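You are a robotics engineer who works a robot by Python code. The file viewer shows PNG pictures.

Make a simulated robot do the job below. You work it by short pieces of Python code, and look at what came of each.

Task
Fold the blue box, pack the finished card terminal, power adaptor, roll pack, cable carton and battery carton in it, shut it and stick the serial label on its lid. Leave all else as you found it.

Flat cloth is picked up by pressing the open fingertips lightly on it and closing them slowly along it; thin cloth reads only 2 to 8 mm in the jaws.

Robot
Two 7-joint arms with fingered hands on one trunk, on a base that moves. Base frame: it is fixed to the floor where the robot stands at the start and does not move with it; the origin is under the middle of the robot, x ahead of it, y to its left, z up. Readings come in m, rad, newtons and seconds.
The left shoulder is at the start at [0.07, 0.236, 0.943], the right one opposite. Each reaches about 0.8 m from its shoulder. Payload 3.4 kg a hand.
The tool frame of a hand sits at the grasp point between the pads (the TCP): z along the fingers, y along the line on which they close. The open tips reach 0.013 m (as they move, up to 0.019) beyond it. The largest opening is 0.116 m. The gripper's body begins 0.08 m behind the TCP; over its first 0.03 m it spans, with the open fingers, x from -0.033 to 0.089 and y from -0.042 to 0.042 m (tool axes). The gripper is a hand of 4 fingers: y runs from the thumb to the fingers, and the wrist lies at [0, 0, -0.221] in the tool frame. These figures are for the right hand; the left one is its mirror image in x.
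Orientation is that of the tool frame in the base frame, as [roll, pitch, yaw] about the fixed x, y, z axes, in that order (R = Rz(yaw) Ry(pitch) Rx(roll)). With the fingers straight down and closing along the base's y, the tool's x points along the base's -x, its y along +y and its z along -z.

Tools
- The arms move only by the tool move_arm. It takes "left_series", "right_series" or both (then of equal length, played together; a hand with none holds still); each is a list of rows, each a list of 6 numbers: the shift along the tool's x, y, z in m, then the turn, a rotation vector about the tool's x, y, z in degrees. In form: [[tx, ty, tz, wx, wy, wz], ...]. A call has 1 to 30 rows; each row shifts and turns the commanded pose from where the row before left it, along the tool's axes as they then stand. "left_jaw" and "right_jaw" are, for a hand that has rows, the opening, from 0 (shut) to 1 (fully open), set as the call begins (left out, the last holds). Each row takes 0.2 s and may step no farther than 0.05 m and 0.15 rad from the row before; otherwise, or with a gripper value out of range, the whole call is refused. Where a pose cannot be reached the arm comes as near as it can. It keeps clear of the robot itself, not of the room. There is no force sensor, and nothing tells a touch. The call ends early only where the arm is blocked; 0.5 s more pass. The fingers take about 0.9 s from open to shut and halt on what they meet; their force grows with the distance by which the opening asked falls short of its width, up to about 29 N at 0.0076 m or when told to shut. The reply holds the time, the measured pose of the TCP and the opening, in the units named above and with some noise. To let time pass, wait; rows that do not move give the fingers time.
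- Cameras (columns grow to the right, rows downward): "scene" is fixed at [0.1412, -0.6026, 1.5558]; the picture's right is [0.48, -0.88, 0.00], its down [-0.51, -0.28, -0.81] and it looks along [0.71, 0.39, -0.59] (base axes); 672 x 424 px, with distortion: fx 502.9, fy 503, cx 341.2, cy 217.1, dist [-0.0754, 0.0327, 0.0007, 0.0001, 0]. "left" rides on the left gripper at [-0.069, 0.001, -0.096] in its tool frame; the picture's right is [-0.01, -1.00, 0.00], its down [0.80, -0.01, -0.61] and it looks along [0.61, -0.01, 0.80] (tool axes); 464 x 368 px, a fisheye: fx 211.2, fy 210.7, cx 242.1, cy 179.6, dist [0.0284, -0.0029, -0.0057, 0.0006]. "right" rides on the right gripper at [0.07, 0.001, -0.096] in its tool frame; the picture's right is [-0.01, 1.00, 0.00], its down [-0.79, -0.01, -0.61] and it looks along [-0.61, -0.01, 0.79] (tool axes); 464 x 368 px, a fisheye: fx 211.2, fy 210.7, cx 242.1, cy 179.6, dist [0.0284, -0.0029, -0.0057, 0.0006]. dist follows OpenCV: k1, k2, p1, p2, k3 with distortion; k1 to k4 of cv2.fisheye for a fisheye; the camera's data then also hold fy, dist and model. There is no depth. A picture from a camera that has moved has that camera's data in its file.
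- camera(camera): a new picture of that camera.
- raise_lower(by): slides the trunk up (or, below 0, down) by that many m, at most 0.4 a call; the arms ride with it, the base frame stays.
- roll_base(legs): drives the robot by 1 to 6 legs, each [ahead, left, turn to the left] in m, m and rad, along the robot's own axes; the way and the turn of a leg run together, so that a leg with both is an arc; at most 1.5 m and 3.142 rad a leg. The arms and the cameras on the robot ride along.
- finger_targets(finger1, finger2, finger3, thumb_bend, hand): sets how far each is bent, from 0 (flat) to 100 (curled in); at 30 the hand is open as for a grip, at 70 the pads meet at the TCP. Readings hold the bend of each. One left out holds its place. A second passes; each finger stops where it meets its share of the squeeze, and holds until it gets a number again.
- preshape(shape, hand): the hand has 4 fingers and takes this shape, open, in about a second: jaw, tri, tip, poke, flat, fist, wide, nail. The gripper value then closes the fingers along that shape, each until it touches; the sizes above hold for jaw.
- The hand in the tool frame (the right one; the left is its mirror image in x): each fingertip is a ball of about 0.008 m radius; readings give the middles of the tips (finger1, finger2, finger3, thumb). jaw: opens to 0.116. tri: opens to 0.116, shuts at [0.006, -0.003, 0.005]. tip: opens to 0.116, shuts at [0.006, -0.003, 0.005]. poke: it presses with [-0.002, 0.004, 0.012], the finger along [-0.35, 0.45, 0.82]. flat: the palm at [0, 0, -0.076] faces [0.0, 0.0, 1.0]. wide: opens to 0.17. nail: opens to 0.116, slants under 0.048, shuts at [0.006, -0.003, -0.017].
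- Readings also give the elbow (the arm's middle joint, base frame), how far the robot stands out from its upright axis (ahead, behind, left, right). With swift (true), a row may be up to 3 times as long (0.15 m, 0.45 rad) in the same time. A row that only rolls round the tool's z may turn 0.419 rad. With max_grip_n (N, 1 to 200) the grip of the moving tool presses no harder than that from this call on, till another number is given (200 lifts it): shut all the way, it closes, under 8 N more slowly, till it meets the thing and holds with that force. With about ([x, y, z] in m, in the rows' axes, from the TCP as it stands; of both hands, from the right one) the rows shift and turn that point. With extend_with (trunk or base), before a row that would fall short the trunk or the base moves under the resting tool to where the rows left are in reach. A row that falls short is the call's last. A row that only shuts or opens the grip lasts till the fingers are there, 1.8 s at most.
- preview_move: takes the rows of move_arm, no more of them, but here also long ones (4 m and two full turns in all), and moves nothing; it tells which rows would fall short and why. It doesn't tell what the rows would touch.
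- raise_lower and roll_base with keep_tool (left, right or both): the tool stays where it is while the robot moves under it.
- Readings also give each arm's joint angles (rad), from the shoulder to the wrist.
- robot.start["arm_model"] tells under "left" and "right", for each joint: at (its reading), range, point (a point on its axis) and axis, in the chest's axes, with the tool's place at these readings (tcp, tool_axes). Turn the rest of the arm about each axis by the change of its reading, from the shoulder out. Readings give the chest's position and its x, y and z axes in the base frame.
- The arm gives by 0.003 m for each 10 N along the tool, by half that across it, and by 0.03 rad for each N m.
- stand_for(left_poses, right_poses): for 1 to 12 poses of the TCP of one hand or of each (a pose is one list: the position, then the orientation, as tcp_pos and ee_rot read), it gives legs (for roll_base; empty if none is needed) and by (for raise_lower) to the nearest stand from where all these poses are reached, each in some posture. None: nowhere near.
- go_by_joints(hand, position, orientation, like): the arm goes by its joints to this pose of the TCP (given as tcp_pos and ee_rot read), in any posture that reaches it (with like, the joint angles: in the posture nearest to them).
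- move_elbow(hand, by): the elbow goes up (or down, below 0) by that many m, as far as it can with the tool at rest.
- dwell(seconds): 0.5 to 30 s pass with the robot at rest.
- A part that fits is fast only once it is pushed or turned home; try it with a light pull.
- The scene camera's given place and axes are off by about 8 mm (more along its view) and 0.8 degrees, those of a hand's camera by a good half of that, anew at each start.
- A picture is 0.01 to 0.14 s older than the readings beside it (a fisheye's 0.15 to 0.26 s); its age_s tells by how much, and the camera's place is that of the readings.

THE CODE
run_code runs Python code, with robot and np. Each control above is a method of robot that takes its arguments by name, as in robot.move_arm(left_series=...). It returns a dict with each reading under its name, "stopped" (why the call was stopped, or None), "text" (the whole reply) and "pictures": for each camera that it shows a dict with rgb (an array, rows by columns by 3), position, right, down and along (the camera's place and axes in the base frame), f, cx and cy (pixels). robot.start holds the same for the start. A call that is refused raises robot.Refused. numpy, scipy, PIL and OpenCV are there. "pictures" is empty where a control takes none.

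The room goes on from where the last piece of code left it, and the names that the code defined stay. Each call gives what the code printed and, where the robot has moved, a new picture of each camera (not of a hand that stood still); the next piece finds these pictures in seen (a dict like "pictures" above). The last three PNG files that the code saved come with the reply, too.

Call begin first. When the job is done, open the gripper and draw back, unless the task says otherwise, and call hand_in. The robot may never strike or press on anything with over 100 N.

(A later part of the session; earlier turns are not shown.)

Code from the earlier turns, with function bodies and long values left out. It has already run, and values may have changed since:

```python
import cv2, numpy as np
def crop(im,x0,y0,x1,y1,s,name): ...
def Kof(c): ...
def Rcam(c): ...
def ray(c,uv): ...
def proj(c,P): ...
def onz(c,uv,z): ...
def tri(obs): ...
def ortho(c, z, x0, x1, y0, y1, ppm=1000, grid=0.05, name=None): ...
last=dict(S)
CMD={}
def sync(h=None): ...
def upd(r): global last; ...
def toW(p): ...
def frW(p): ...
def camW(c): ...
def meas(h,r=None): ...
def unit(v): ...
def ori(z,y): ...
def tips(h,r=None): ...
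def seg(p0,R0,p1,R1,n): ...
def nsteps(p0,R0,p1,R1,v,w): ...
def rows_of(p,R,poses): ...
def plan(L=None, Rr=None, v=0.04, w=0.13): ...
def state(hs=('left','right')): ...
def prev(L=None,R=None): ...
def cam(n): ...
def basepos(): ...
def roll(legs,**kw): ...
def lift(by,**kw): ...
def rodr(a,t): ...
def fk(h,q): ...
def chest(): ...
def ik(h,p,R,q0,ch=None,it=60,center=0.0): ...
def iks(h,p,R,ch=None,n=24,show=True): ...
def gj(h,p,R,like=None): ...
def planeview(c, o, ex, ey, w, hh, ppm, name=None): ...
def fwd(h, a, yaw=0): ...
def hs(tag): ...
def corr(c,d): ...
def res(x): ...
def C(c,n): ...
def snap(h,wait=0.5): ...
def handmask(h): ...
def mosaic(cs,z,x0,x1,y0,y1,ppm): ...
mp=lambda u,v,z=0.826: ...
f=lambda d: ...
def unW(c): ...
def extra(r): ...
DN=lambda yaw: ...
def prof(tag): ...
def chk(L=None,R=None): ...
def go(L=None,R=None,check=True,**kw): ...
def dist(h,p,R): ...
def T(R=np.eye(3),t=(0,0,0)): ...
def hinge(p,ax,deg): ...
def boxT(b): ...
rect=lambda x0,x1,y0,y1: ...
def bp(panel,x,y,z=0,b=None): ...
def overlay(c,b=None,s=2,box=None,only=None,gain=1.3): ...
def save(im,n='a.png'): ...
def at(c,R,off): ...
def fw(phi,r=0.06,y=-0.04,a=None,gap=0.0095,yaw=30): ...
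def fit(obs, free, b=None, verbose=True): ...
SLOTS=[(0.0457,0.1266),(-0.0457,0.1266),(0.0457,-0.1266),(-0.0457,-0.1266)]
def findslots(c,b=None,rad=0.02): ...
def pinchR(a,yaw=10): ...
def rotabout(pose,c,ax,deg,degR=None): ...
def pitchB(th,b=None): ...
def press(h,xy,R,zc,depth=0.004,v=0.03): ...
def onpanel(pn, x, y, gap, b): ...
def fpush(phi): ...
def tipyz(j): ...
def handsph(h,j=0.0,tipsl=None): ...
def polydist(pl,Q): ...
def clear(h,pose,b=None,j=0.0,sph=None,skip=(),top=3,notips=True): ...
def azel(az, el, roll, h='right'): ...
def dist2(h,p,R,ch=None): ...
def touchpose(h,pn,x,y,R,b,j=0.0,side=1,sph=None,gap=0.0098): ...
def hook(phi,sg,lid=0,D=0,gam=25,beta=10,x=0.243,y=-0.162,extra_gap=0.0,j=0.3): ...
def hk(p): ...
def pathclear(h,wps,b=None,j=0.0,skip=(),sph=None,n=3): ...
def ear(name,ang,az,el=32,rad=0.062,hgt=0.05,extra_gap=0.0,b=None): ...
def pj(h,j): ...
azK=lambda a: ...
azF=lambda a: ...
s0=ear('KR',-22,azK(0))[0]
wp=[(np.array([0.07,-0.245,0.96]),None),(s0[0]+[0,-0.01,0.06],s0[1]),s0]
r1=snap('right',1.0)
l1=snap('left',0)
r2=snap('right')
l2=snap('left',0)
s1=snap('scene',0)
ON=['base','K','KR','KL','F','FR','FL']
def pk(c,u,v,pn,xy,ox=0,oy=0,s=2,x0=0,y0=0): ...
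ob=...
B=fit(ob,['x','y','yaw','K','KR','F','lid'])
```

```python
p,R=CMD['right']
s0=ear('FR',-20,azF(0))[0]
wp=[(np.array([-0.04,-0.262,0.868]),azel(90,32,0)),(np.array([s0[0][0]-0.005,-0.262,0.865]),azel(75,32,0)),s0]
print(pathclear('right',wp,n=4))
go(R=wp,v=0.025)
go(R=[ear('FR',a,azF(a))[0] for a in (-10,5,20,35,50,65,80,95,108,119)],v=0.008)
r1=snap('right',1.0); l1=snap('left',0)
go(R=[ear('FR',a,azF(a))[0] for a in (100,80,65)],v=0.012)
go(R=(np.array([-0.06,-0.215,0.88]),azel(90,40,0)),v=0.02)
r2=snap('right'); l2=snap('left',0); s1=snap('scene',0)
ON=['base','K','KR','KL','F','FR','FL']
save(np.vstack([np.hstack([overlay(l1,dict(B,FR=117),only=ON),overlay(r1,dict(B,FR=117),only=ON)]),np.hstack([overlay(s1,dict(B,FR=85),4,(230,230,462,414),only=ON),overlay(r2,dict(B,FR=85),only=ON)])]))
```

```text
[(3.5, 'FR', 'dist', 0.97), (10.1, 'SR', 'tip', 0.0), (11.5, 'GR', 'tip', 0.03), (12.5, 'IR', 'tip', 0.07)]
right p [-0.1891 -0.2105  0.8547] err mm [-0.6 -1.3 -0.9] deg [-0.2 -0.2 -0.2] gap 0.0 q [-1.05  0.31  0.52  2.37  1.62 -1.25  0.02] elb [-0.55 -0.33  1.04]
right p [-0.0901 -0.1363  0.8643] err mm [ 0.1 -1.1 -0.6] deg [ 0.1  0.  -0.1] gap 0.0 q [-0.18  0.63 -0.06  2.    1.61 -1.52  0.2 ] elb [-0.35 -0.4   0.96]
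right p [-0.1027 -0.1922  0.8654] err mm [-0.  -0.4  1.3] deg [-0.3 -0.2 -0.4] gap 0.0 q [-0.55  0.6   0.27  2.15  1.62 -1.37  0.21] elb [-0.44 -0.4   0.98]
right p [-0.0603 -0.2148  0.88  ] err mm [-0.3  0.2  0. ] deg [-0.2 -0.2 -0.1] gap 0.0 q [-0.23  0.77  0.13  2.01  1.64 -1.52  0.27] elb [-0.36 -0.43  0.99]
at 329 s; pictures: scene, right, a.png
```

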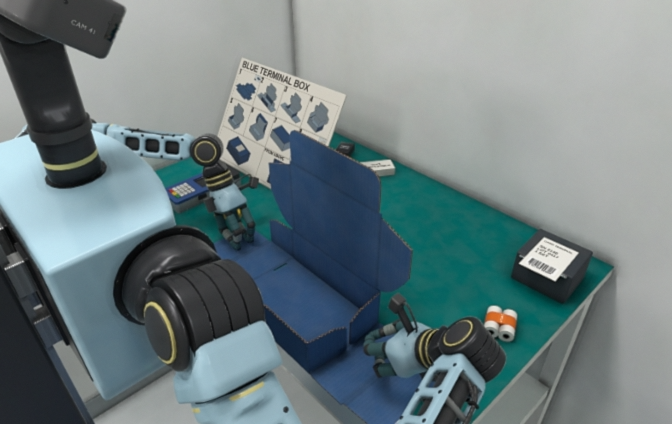

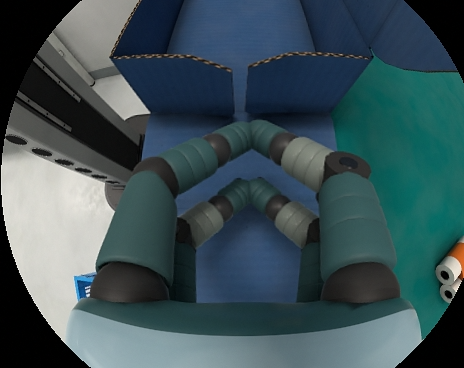

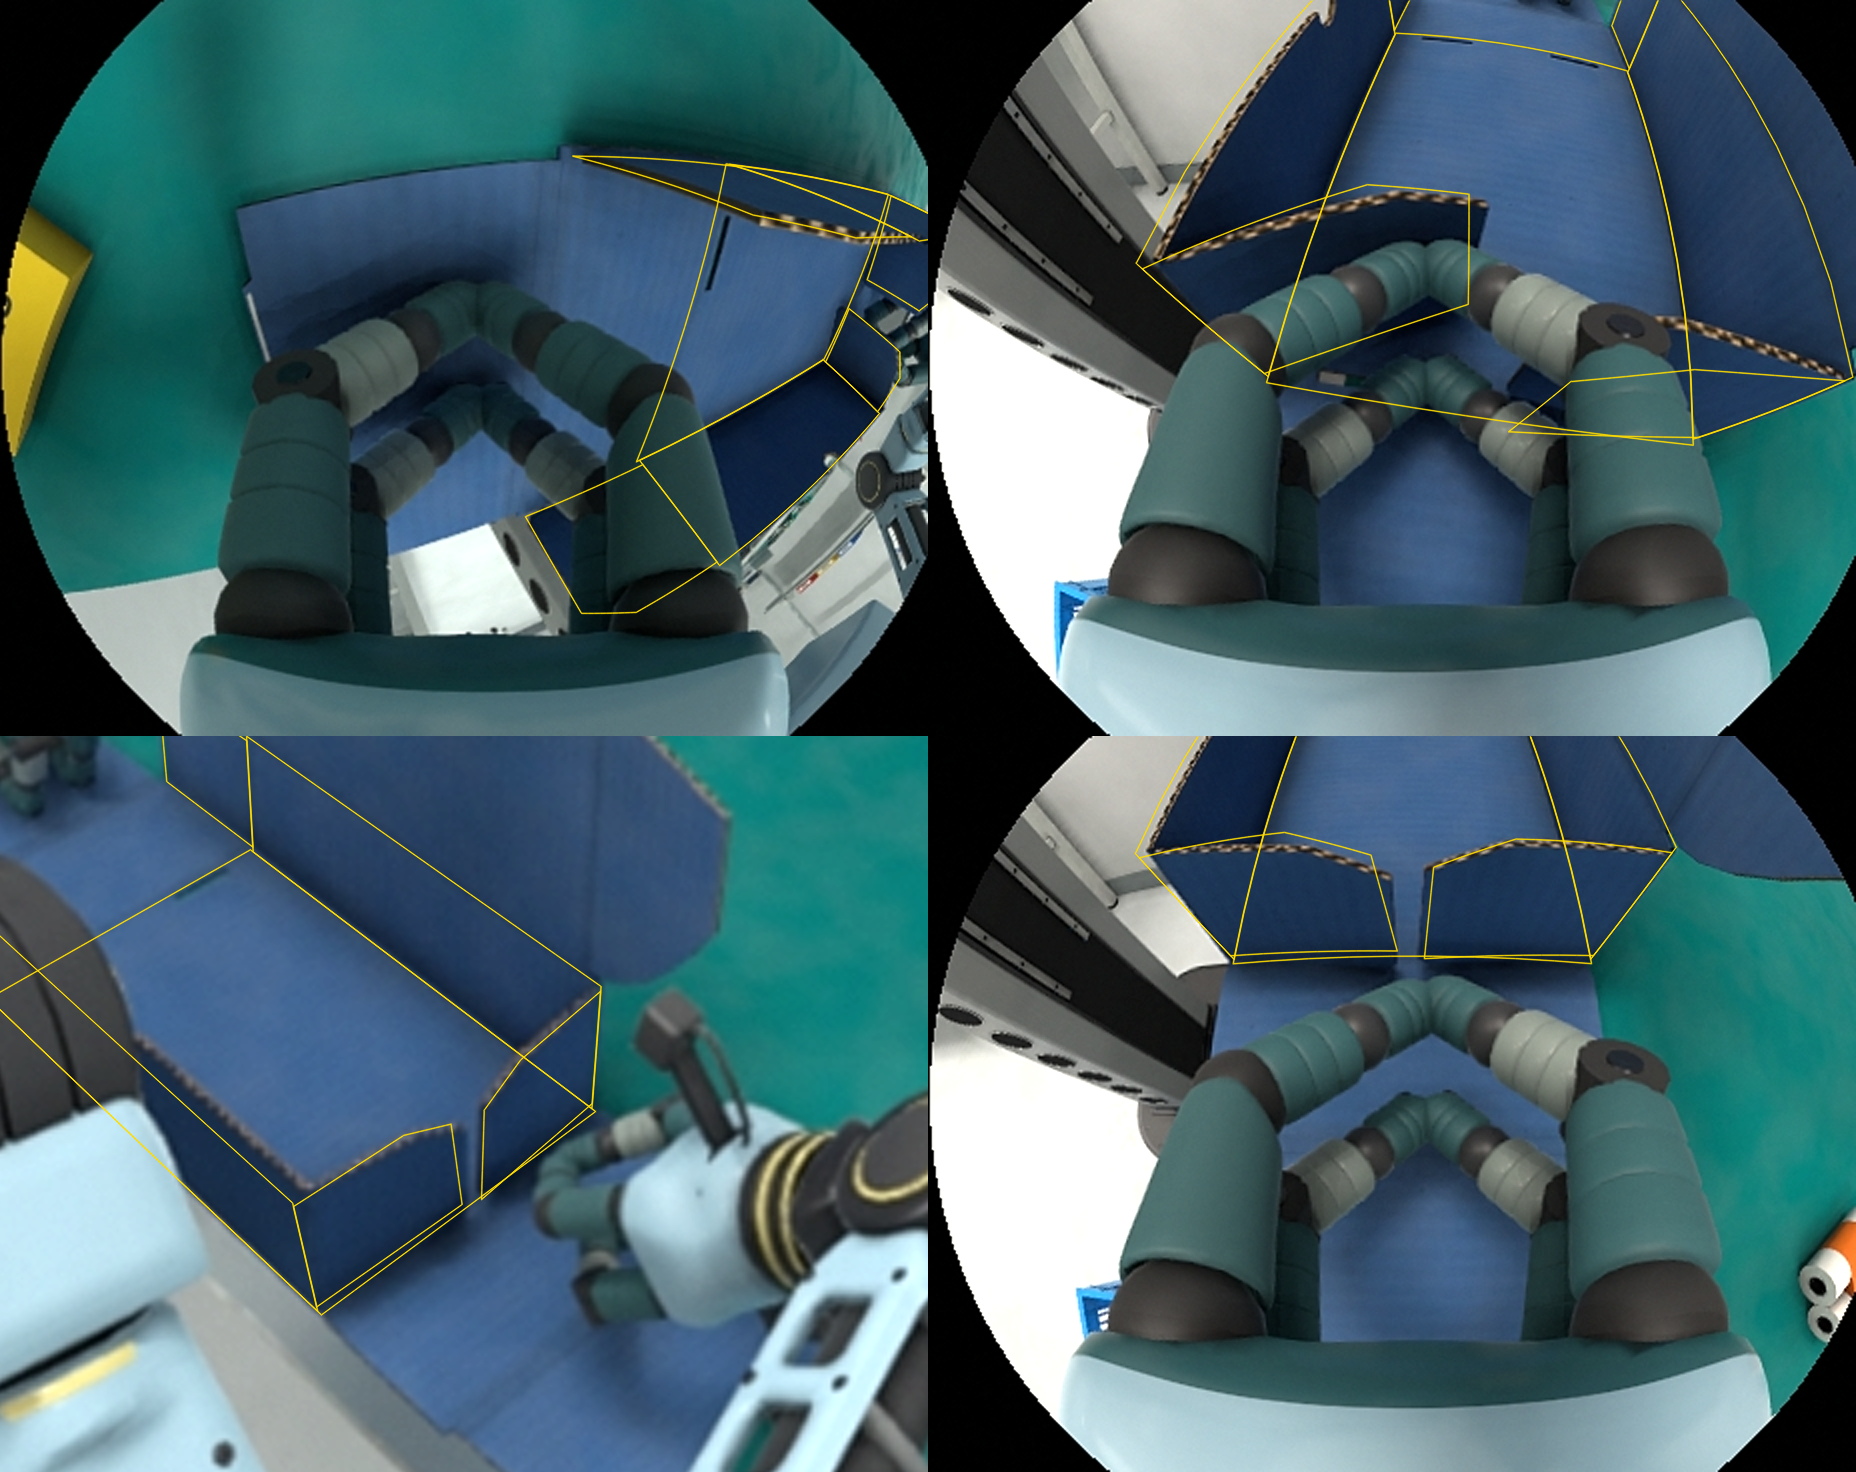

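```python
B.update(FR=83,F=88)
Rd=DN(0)
wp=[(np.array([-0.06,-0.2,0.945]),azel(90,60,0)),(np.array([-0.058,-0.06,0.935]),Rd)]
print(pathclear('right',wp,j=0.55))
go(R=wp,rj=0.55,v=0.03)
press('right',(-0.057,-0.04),Rd,0.8375,depth=0.005)
print(clear('right',CMD['right'],j=0.55,skip=('base','table'),top=5))
p,R=CMD['left']
go(L=(p+[0,0.005,0.04],None),v=0.02,quiet=True)
s0=ear('KL',-22,azK(0))[0]
wp=[(np.array([-0.02,0.255,0.875]),azel(-90,45,0,'left')),(np.array([s0[0][0],0.245,0.87]),s0[1]),s0]
print(pathclear('left',wp,n=5)); print(chk(L=wp))
for a in (-22,0,45,90,117):
    ps,b=ear('KL',a,azK(a)); q,e,m,pts=ik('left',*ps,last['left_joint angles'],center=0.3); print(a,clear('left',ps,b,skip=('KL',),top=5),pts[3].round(2),pts[5].round(2))
```

```text
[(21.0, 'DR', 'prox', 0.45), (21.4, 'lid', 'prox', 0.95), (22.7, 'FR', 'tip', 0.59)]
right p [-0.0579 -0.0586  0.9345] err mm [ 0.1  1.4 -0.5] deg [-0.3 -0.2 -0.3] gap 0.0636 q [ 1.    0.48 -1.14  2.1   1.18 -1.94  1.44] elb [-0.12 -0.34  1.06]
right p [-0.0577 -0.0402  0.8365] err mm [-0.7 -0.2  4. ] deg [-0.2 -0.1 -0.2] gap 0.0631 q [ 0.98  0.47 -1.4   1.95  1.03 -1.65  1.42] elb [-0.13 -0.34  1.05]
[(12.2, 'base', 'dist'), (16.1, 'table', 'dist'), (18.4, 'K', 'prox'), (25.4, 'F', 'prox'), (31.8, 'lid', 'prox')]
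[(-0.7, 'KL', 'dist', 0.97), (3.7, 'sign', 'wrist', 0.78), (11.5, 'table', 'tip', 0.97), (22.6, 'IL', 'tip', 0.68), (23.2, 'SL', 'dist', 0.97)]
[]
-22 [(-0.6, 'KL', 'dist'), (3.7, 'sign', 'wrist'), (11.5, 'table', 'tip'), (23.2, 'SL', 'dist'), (25.3, 'GL', 'dist')] [-0.19  0.4   1.03] [0.1  0.37 0.98]
0 [(-5.4, 'KL', 'dist'), (10.1, 'SL', 'tip'), (12.0, 'GL', 'tip'), (12.2, 'table', 'tip'), (13.4, 'IL', 'tip')] [-0.22  0.42  1.03] [0.08 0.38 0.98]
45 [(-0.1, 'KL', 'dist'), (9.7, 'SL', 'tip'), (11.9, 'GL', 'tip'), (13.6, 'table', 'tip'), (15.5, 'IL', 'tip')] [-0.27  0.44  1.02] [0.02 0.37 0.98]
90 [(10.5, 'SL', 'tip'), (12.2, 'KL', 'dist'), (14.4, 'table', 'tip'), (25.3, 'base', 'tip'), (31.8, 'GL', 'prox')] [-0.31  0.45  1.02] [-0.04  0.33  0.98]
117 [(6.4, 'KL', 'dist'), (10.5, 'SL', 'tip'), (10.5, 'base', 'tip'), (14.4, 'table', 'tip'), (23.1, 'K', 'prox')] [-0.32  0.46  1.03] [-0.06  0.3   0.98]
at 336 s; pictures: scene, right, left
```

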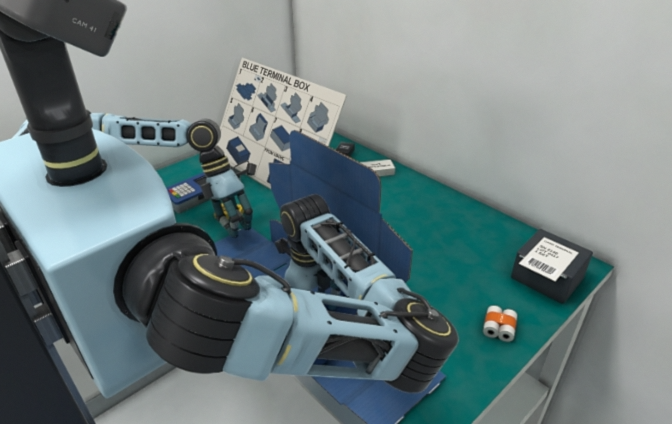

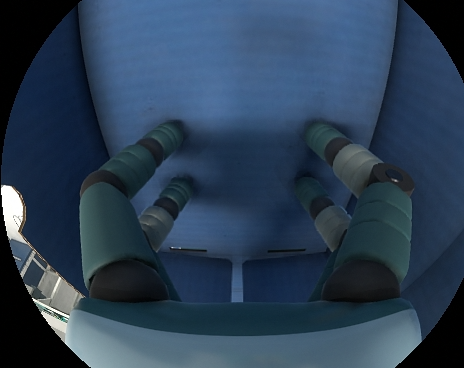

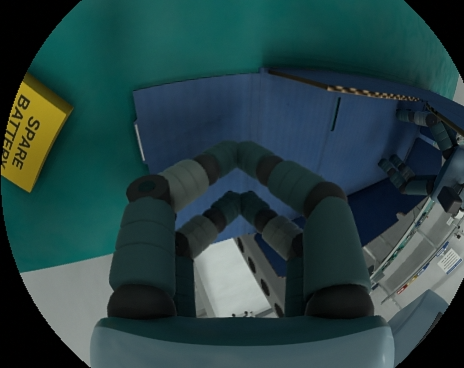

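```python
go(L=wp,v=0.025)
go(L=[ear('KL',a,azK(a))[0] for a in (-10,5,20,35,50,65,80,95,107,118)],v=0.008)
upd(robot.dwell(seconds=1.0))
go(L=[ear('KL',a,azK(a))[0] for a in (100,80,60)],v=0.012,quiet=True)
l1=snap('left'); B['KL']=85
s0=ear('FL',-20,azF(0))[0]
wp=[(np.array([-0.04,0.24,0.868]),azel(-90,32,0,'left')),(np.array([s0[0][0]-0.005,0.24,0.865]),azel(-75,32,0,'left')),s0]
print(pathclear('left',wp,n=4))
go(L=wp,v=0.025)
go(L=[ear('FL',a,azF(a))[0] for a in (-10,5,20,35,50,65,80,95,108,120)],v=0.008)
upd(robot.dwell(seconds=1.0))
go(L=[ear('FL',a,azF(a))[0] for a in (100,80,65)],v=0.012,quiet=True)
go(L=(np.array([-0.06,0.195,0.9]),azel(-90,45,0,'left')),v=0.02)
l2=snap('left'); B['FL']=85
save(np.hstack([overlay(l1,dict(B,FL=0),only=ON),overlay(l2,only=ON)]))
```

```text
left p [0.0649 0.1856 0.8553] err mm [ 0.8  0.  -2.7] deg [-0.1  0.1  0.2] gap 0.0 q [ 0.7   0.75 -0.8   1.16  2.01 -1.49 -0.13] elb [-0.19  0.41  1.04]
left p [-0.0347  0.1132  0.86  ] err mm [-0.4  0.2 -0.8] deg [-0.2  0.2 -0.1] gap 0.0 q [ 0.23  1.14 -0.77  2.02  1.93 -0.7   0.32] elb [-0.29  0.48  1.07]
[(4.5, 'FL', 'dist', 0.97), (11.0, 'SL', 'tip', 0.0), (12.4, 'GL', 'tip', 0.03), (13.2, 'IL', 'tip', 0.07)]
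left p [-0.1823  0.1884  0.8573] err mm [ 0.2  0.8 -0.6] deg [-0.1  0.1  0.1] gap 0.0 q [ 0.98  1.85 -2.07  2.41  2.88 -0.32 -0.79] elb [-0.4   0.51  1.2 ]
left p [-0.0852  0.1133  0.8593] err mm [ 0.   2.1 -1.8] deg [-0.1  0.   0.3] gap 0.0 q [ 1.09  1.23 -1.72  1.99  2.38 -0.76 -0.12] elb [-0.24  0.48  1.13]
left p [-0.0597  0.1953  0.8983] err mm [ 0.3  0.3 -1.7] deg [0.1 0.1 0.1] gap 0.0 q [ 1.15  1.49 -1.57  2.12  2.13 -0.87  0.24] elb [-0.3   0.51  1.17]
at 363 s; pictures: scene, right, left, a.png
```

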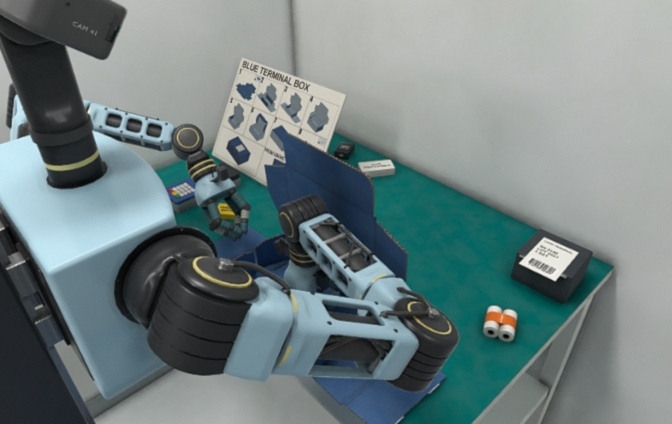

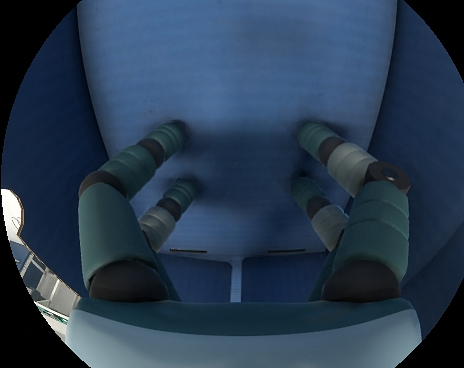

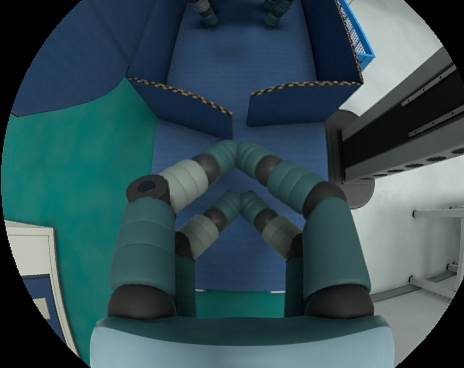

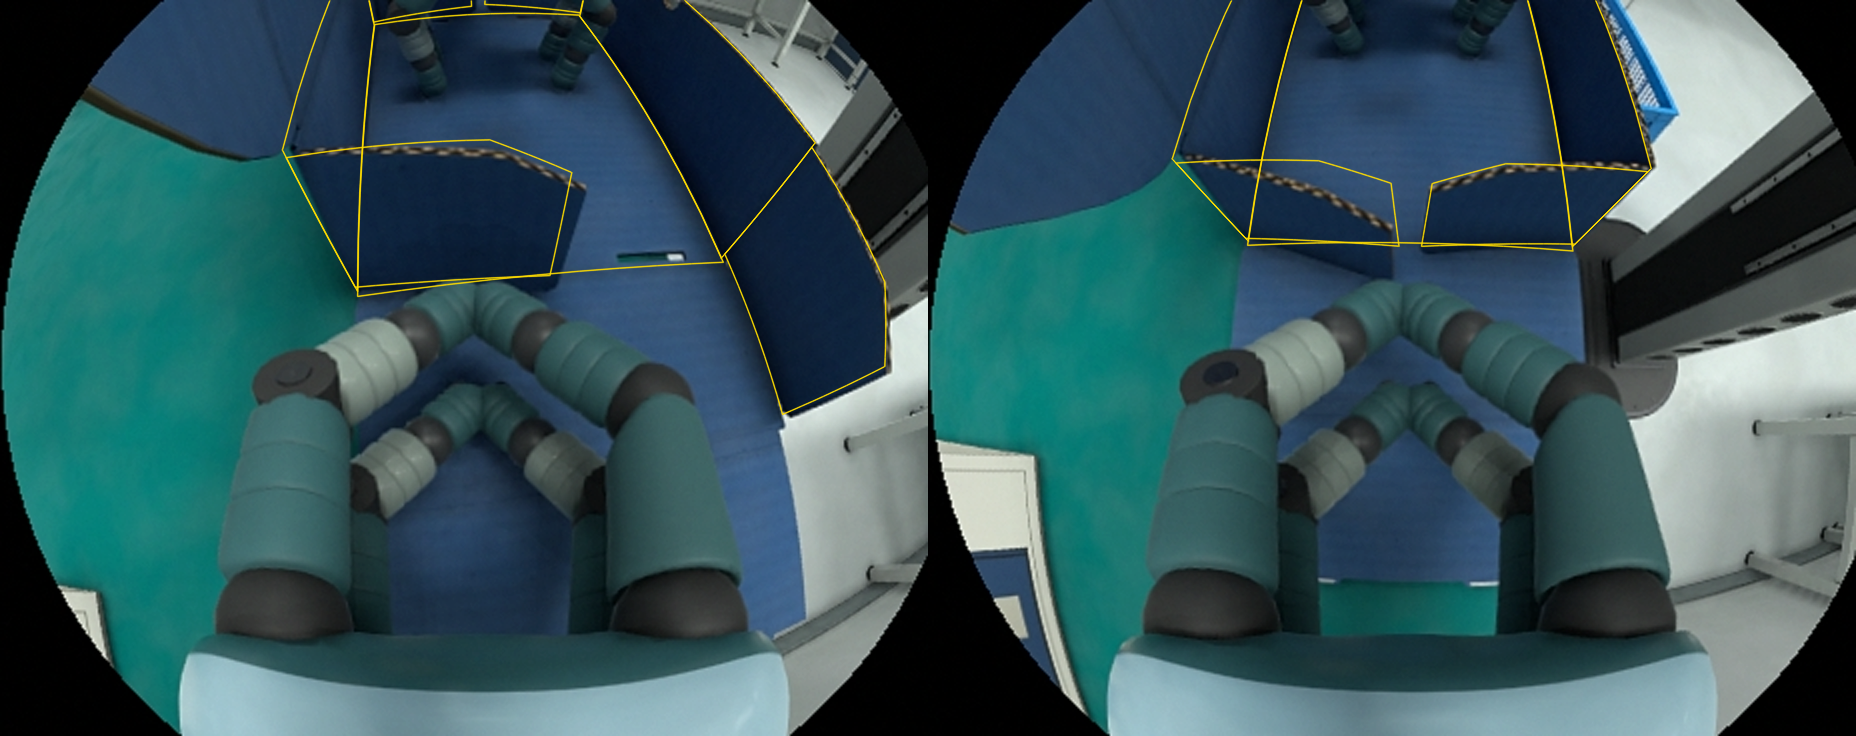

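```python
B.update(KL=66,FL=84,F=88,K=91)
def shook(n,phi,sg,I=0,gam=22,beta=0,r=0.12,x=-0.066,extra_gap=0.0,j=0.3):
    s=1 if n=='L' else -1; b=dict(B); b['S'+n]=phi; b['I'+n]=I; M=boxT(b)['I'+n]; ex_,ey_,nn=M[:3,:3].T
    g,be=np.radians([gam,beta]); z=np.cos(g)*(np.cos(be)*ex_-np.sin(be)*s*ey_)-np.sin(g)*nn
    R=ori(z,sg*nn); ty,tz=tipyz(j)
    return at(onpanel('I'+n,x,s*(0.133+r),0.0098+extra_gap,b),R,[0,-sg*ty,tz]),b
for sg in (1,-1):
    for phi in (-8,0,30,60,85):
        ps,b=shook('L',phi,sg,beta=10); b['SL']=max(phi,0)
        o=iks('left',*ps,show=False,n=12)
        print(sg,phi,ps[0].round(3),round(dist('left',*ps),3),clear('left',ps,b,j=0.3,skip=('IL',)))
        for q,m,pts in o[:2]: print('      ',q.round(2),round(m,2),pts[3].round(2))
state()
```

```text
1 -8 [-0.119  0.242  0.821] 0.293 [(0.0, 'table', 'tip'), (16.7, 'IL', 'dist'), (17.0, 'GL', 'tip')]
       [-0.14  1.41 -1.34  2.28 -1.38 -1.08  2.33] 0.23 [-0.35  0.5   1.11]
       [ 0.12  1.42 -1.61  2.28  1.78  1.11 -0.8 ] 0.23 [-0.34  0.5   1.11]
1 0 [-0.119  0.241  0.837] 0.269 [(0.0, 'table', 'tip'), (1.8, 'IL', 'dist'), (7.5, 'GL', 'tip')]
       [-0.13  1.44 -1.34  2.38 -1.28 -1.12  2.1 ] 0.13 [-0.35  0.51  1.12]
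       [-0.11  1.44 -1.36  2.38  1.86  1.13 -1.04] 0.13 [-0.35  0.51  1.12]
1 30 [-0.12   0.218  0.895] 0.204 [(1.8, 'IL', 'dist'), (7.5, 'GL', 'tip'), (14.5, 'SL', 'tip')]
1 60 [-0.12   0.169  0.933] 0.218 [(1.8, 'IL', 'dist'), (7.5, 'GL', 'tip'), (14.5, 'SL', 'tip')]
1 85 [-0.12   0.117  0.942] 0.282 [(1.8, 'IL', 'dist'), (7.5, 'GL', 'tip'), (14.5, 'SL', 'tip')]
       [-0.51  0.35 -1.12  2.33 -1.67 -1.46 -0.23] 0.19 [-0.47  0.31  0.95]
-1 -8 [-0.119  0.242  0.821] 0.293 [(0.0, 'table', 'tip'), (16.7, 'IL', 'dist'), (17.0, 'GL', 'tip')]
       [-0.06  1.41 -1.41  2.28 -1.37 -1.09 -0.81] 0.23 [-0.35  0.5   1.11]
       [ 0.13  1.42 -1.62  2.29  1.78  1.12  2.34] 0.23 [-0.34  0.5   1.11]
-1 0 [-0.119  0.241  0.837] 0.269 [(0.0, 'table', 'tip'), (1.8, 'IL', 'dist'), (7.5, 'GL', 'tip')]
       [-0.12  1.44 -1.35  2.38 -1.28 -1.12 -1.04] 0.13 [-0.35  0.51  1.12]
-1 30 [-0.12   0.218  0.895] 0.204 [(1.8, 'IL', 'dist'), (7.5, 'GL', 'tip'), (14.5, 'SL', 'tip')]
-1 60 [-0.12   0.169  0.933] 0.218 [(1.8, 'IL', 'dist'), (7.5, 'GL', 'tip'), (14.5, 'SL', 'tip')]
-1 85 [-0.12   0.117  0.942] 0.282 [(1.8, 'IL', 'dist'), (7.5, 'GL', 'tip'), (14.5, 'SL', 'tip')]
       [-0.56  0.32 -1.08  2.33  1.45  1.42 -0.22] 0.19 [-0.48  0.3   0.95]
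       [-0.47  0.37 -1.15  2.33 -1.64 -1.51  2.91] 0.09 [-0.46  0.31  0.94]
left p [-0.0598  0.1952  0.8982] err mm [ 0.2  0.2 -1.8] deg [0.1 0.1 0.1] gap 0.0 q [ 1.15  1.49 -1.57  2.12  2.13 -0.87  0.24] elb [-0.3   0.51  1.17]
right p [-0.0586 -0.0369  0.8365] err mm [-1.6  3.1  4. ] deg [-0.1 -0.3 -0.1] gap 0.0585 q [ 0.99  0.47 -1.41  1.96  1.04 -1.65  1.43] elb [-0.13 -0.33  1.05]
at 363 s; pictures: none, as the robot has not moved
```

```python
p,R=CMD['right']; go(R=(p+[0,0,0.02],None),v=0.01,quiet=True)
roll([[-0.15,0,0]],keep_tool='both'); lift(0.04,keep_tool='both'); state()
for sg in (1,-1):
    s0=shook('L',-5,sg,beta=20,x=-0.10)[0]
    wp=[(np.array([-0.12,0.25,0.9]),azel(-45,45,0,'left')),(s0[0]+[-0.015,0,0.04],s0[1]),s0]+[shook('L',p_,sg,beta=20)[0] for p_ in (-5,10,30,50,70,85)]
    print(sg,chk(L=wp),pathclear('left',wp[:3],j=0.3))
```

```text
base (array([-0.5587, -0.0039]), 0.0010000000000000009)
chest [-0.5596  0.0007  1.2248]
left p [-0.0567  0.1951  0.8979] err mm [0. 0. 0.] deg [0. 0. 0.] gap 0.0 q [ 1.16  0.98 -1.51  1.39  2.22 -1.04  0.08] elb [-0.34  0.45  1.16]
right p [-0.0563 -0.04    0.8512] err mm [0. 0. 0.] deg [0. 0. 0.] gap 0.0638 q [ 1.09  0.25 -1.34  1.27  1.09 -1.52  0.98] elb [-0.25 -0.27  1.1 ]
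1 [] [(10.2, 'IL', 'tip', 0.91), (20.9, 'GL', 'tip', 0.97), (23.4, 'SL', 'tip', 0.94)]
-1 [] [(10.2, 'IL', 'tip', 0.93), (20.9, 'GL', 'tip', 0.97), (23.4, 'SL', 'tip', 0.95)]
at 369 s; pictures: scene, right, left
```

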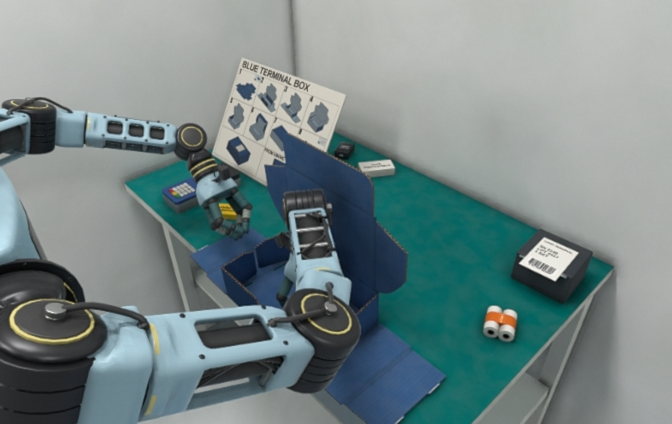

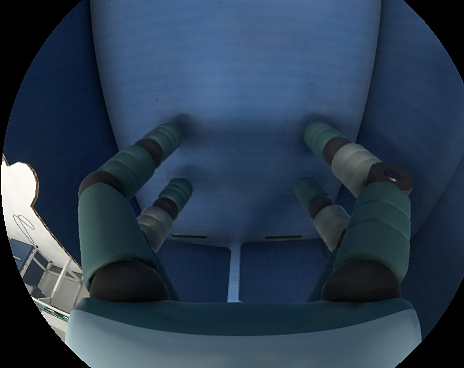

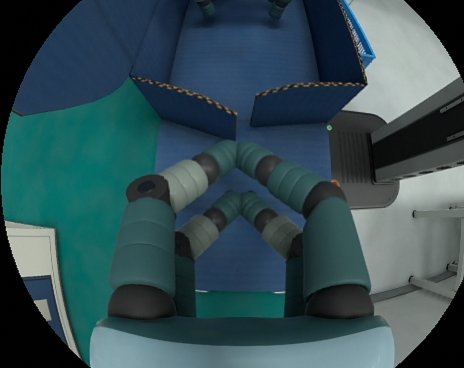

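```python
Rt=azel(90,70,0)
ps=at([-0.057,-0.06,0.8325],Rt,[-0.019,0,0.0045]); print(ps[0],clear('right',ps,j=0.55,skip=('base','table'),top=5))
go(R=(ps[0]+[0,0,0.012],Rt),v=0.02,quiet=True); go(R=(ps[0]+[0,0,-0.006],Rt),v=0.006)
sg=-1
s0=shook('L',-5,sg,beta=20,x=-0.10)[0]
wp=[(np.array([-0.12,0.25,0.9]),azel(-45,45,0,'left')),(s0[0]+[-0.015,0,0.04],s0[1]),s0]
pj('left',0.3); go(L=wp,v=0.025)
s1_=shook('L',-4,sg,beta=20,x=-0.072)[0]; print(clear('left',s1_,j=0.3,top=4))
l1=snap('left'); r1=snap('right',0)
save(np.hstack([overlay(l1),overlay(r1)]))
```

```text
[-0.057  -0.0437  0.8432] [(15.7, 'base', 'dist'), (16.0, 'K', 'prox'), (19.6, 'table', 'dist'), (20.1, 'lid', 'prox'), (23.2, 'DR', 'wrist')]
right p [-0.0567 -0.0438  0.8429] err mm [ 0.3 -0.2  5.7] deg [ 0.2 -0.5 -0.3] gap 0.0636 q [ 0.92  0.44 -1.18  1.39  1.23 -1.27  0.8 ] elb [-0.28 -0.33  1.08]
left p [-0.1567  0.2407  0.8276] err mm [-3.  -0.4  0.7] deg [ 0.   0.1 -0. ] gap 0.035 q [-0.65  0.1   0.21  2.    1.42 -0.55  1.87] elb [-0.64  0.27  0.99]
[(2.8, 'table', 'tip'), (7.5, 'IL', 'tip'), (12.4, 'GL', 'tip'), (18.1, 'SL', 'tip')]
at 380 s; pictures: scene, right, left, a.png
```

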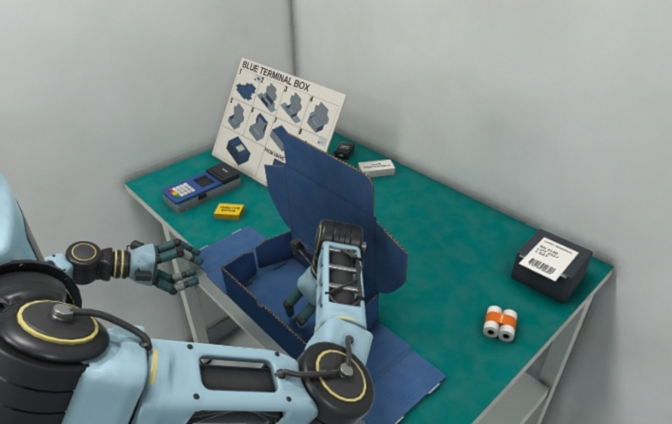

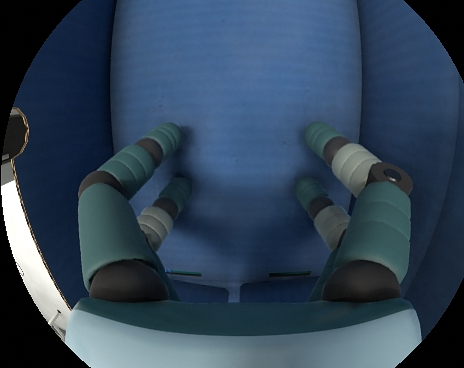

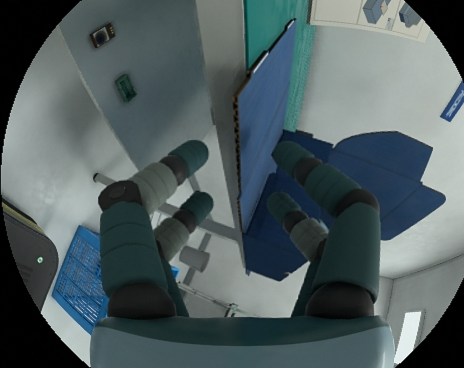

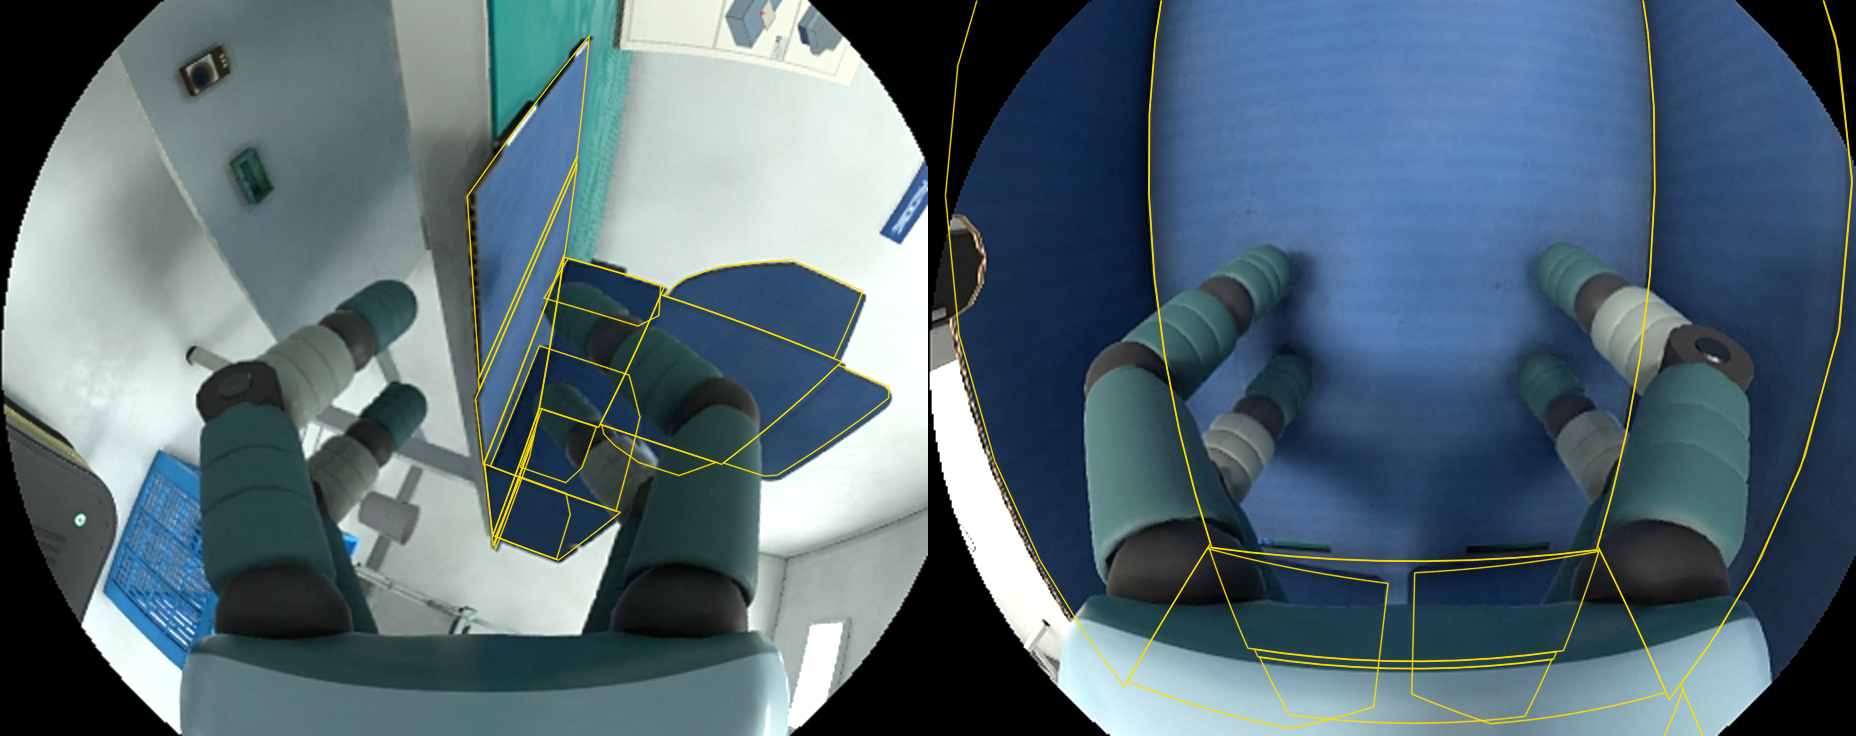

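```python
go(L=shook('L',-4,sg,beta=20,x=-0.073)[0],v=0.01,quiet=True)
def sk(n,p_,sg): return shook(n,p_,sg,beta=float(np.interp(p_,[0,60],[20,15])),x=float(np.interp(p_,[8,20],[-0.073,-0.052])))
go(L=[sk('L',p_,sg)[0] for p_ in (2,8,14,20,30,40,50,60,70)],v=0.012)
l1=snap('left'); r1=snap('right',0); s1=snap('scene',0)
b=dict(B,SL=62,IL=20)
save(np.hstack([overlay(l1,b),overlay(s1,b,4,(170,150,402,334))])); state()
```

```text
left p [-0.1064  0.15    0.939 ] err mm [-0.2  1.6 -0.1] deg [ 0.3 -0.  -0.1] gap 0.0346 q [-0.47 -0.13 -0.47  2.2  -1.09 -0.83  2.62] elb [-0.59  0.19  0.97]
left p [-0.1064  0.1499  0.9391] err mm [-0.2  1.5  0. ] deg [ 0.3 -0.  -0.1] gap 0.0346 q [-0.47 -0.13 -0.47  2.2  -1.09 -0.83  2.62] elb [-0.59  0.19  0.97]
right p [-0.0555 -0.0438  0.8434] err mm [ 1.5 -0.1  6.2] deg [ 0.1 -0.1 -0.2] gap 0.0641 q [ 0.93  0.44 -1.18  1.38  1.24 -1.28  0.8 ] elb [-0.28 -0.33  1.08]
at 388 s; pictures: scene, left, a.png
```

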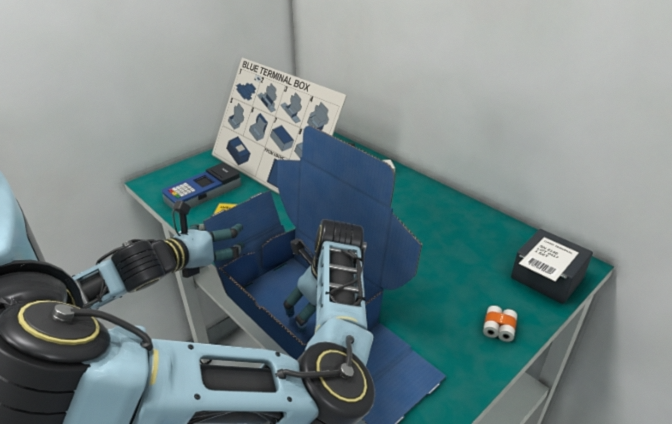

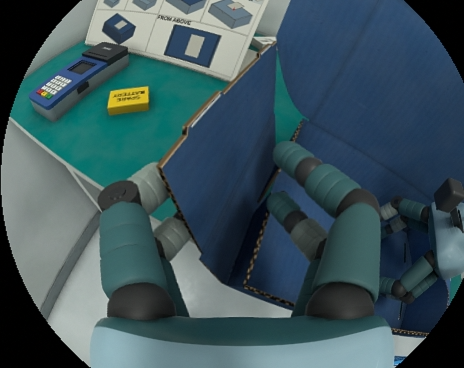

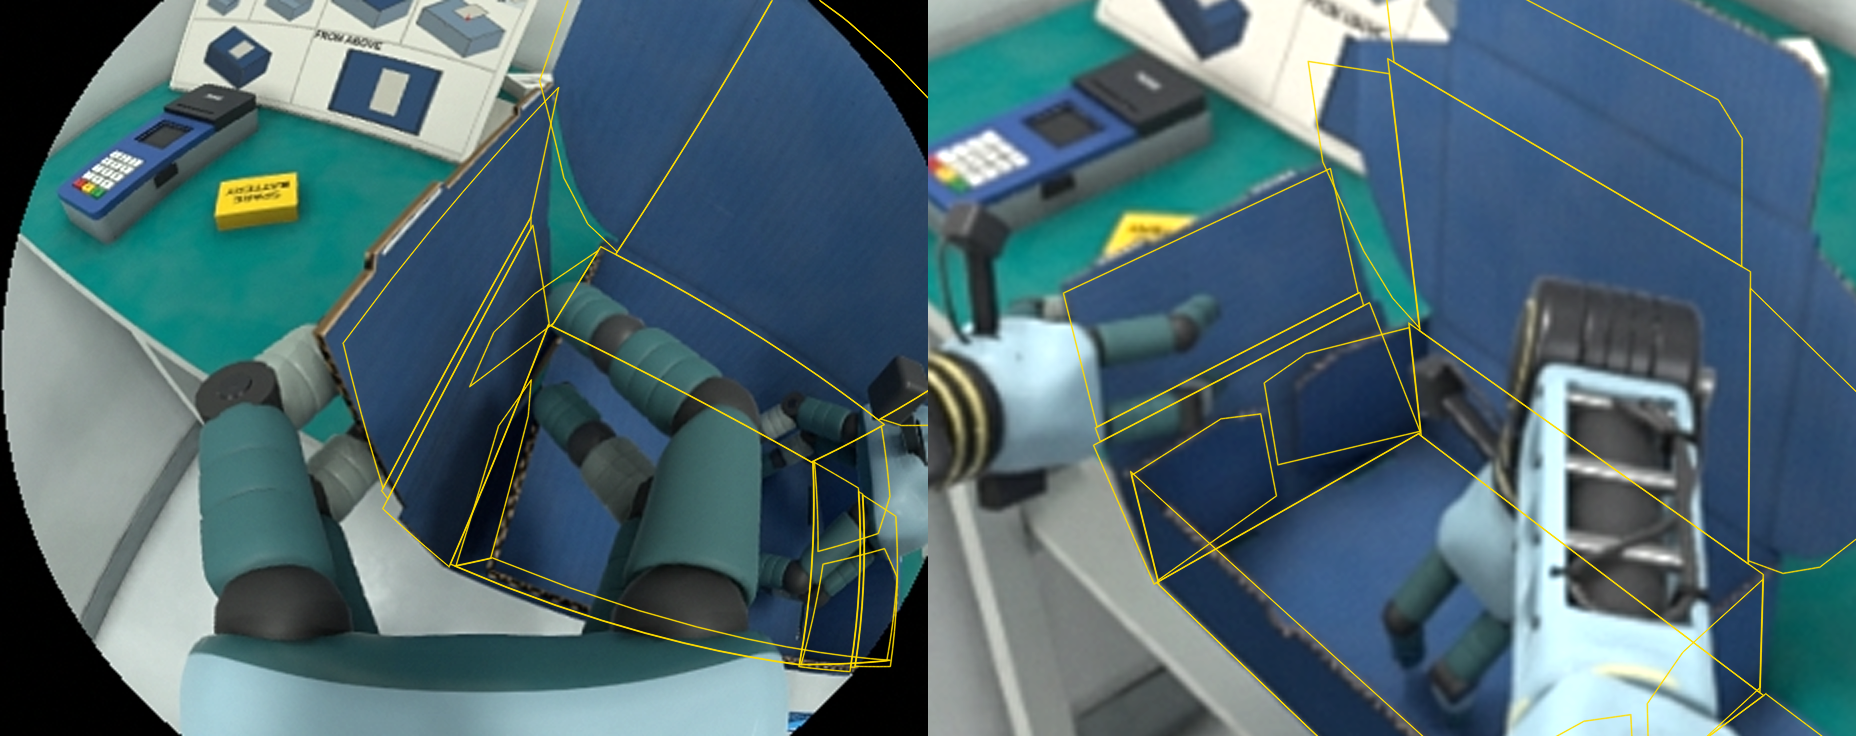

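```python
for p_ in (85,100): print(clear('left',sk('L',p_,sg)[0],dict(B,SL=min(p_-5,90),IL=12,KL=88,FL=88),j=0.3,skip=('IL',),top=4))
go(L=[sk('L',p_,sg)[0] for p_ in (78,86,93,99)],v=0.01)
l1=snap('left',1.0); r1=snap('right',0); s1=snap('scene',0)
b=dict(B,SL=90,IL=18,KL=90,FL=90,K=86)
save(np.hstack([overlay(l1,b),overlay(s1,b,4,(170,150,402,334))])); state()
```

```text
[(-2.7, 'IL', 'dist'), (5.4, 'GL', 'tip'), (13.2, 'SL', 'tip'), (21.8, 'FL', 'tip')]
[(-10.2, 'IL', 'dist'), (5.3, 'F', 'prox'), (6.6, 'GL', 'tip'), (14.3, 'SL', 'tip')]
left p [-0.1076  0.09    0.9389] err mm [-1.   1.4  1.5] deg [ 0.3 -0.3  0.2] gap 0.0362 q [-0.28 -0.1  -0.72  1.87 -1.56 -1.11  2.63] elb [-0.55  0.19  0.96]
left p [-0.1079  0.0902  0.9392] err mm [-1.3  1.7  1.8] deg [ 0.3 -0.3  0.3] gap 0.0353 q [-0.28 -0.1  -0.72  1.87 -1.56 -1.11  2.63] elb [-0.55  0.19  0.96]
right p [-0.0562 -0.0436  0.843 ] err mm [0.8 0.1 5.8] deg [-0.1 -0.1 -0.2] gap 0.0633 q [ 0.93  0.44 -1.18  1.38  1.23 -1.28  0.8 ] elb [-0.28 -0.33  1.08]
at 391 s; pictures: scene, left, a.png
```

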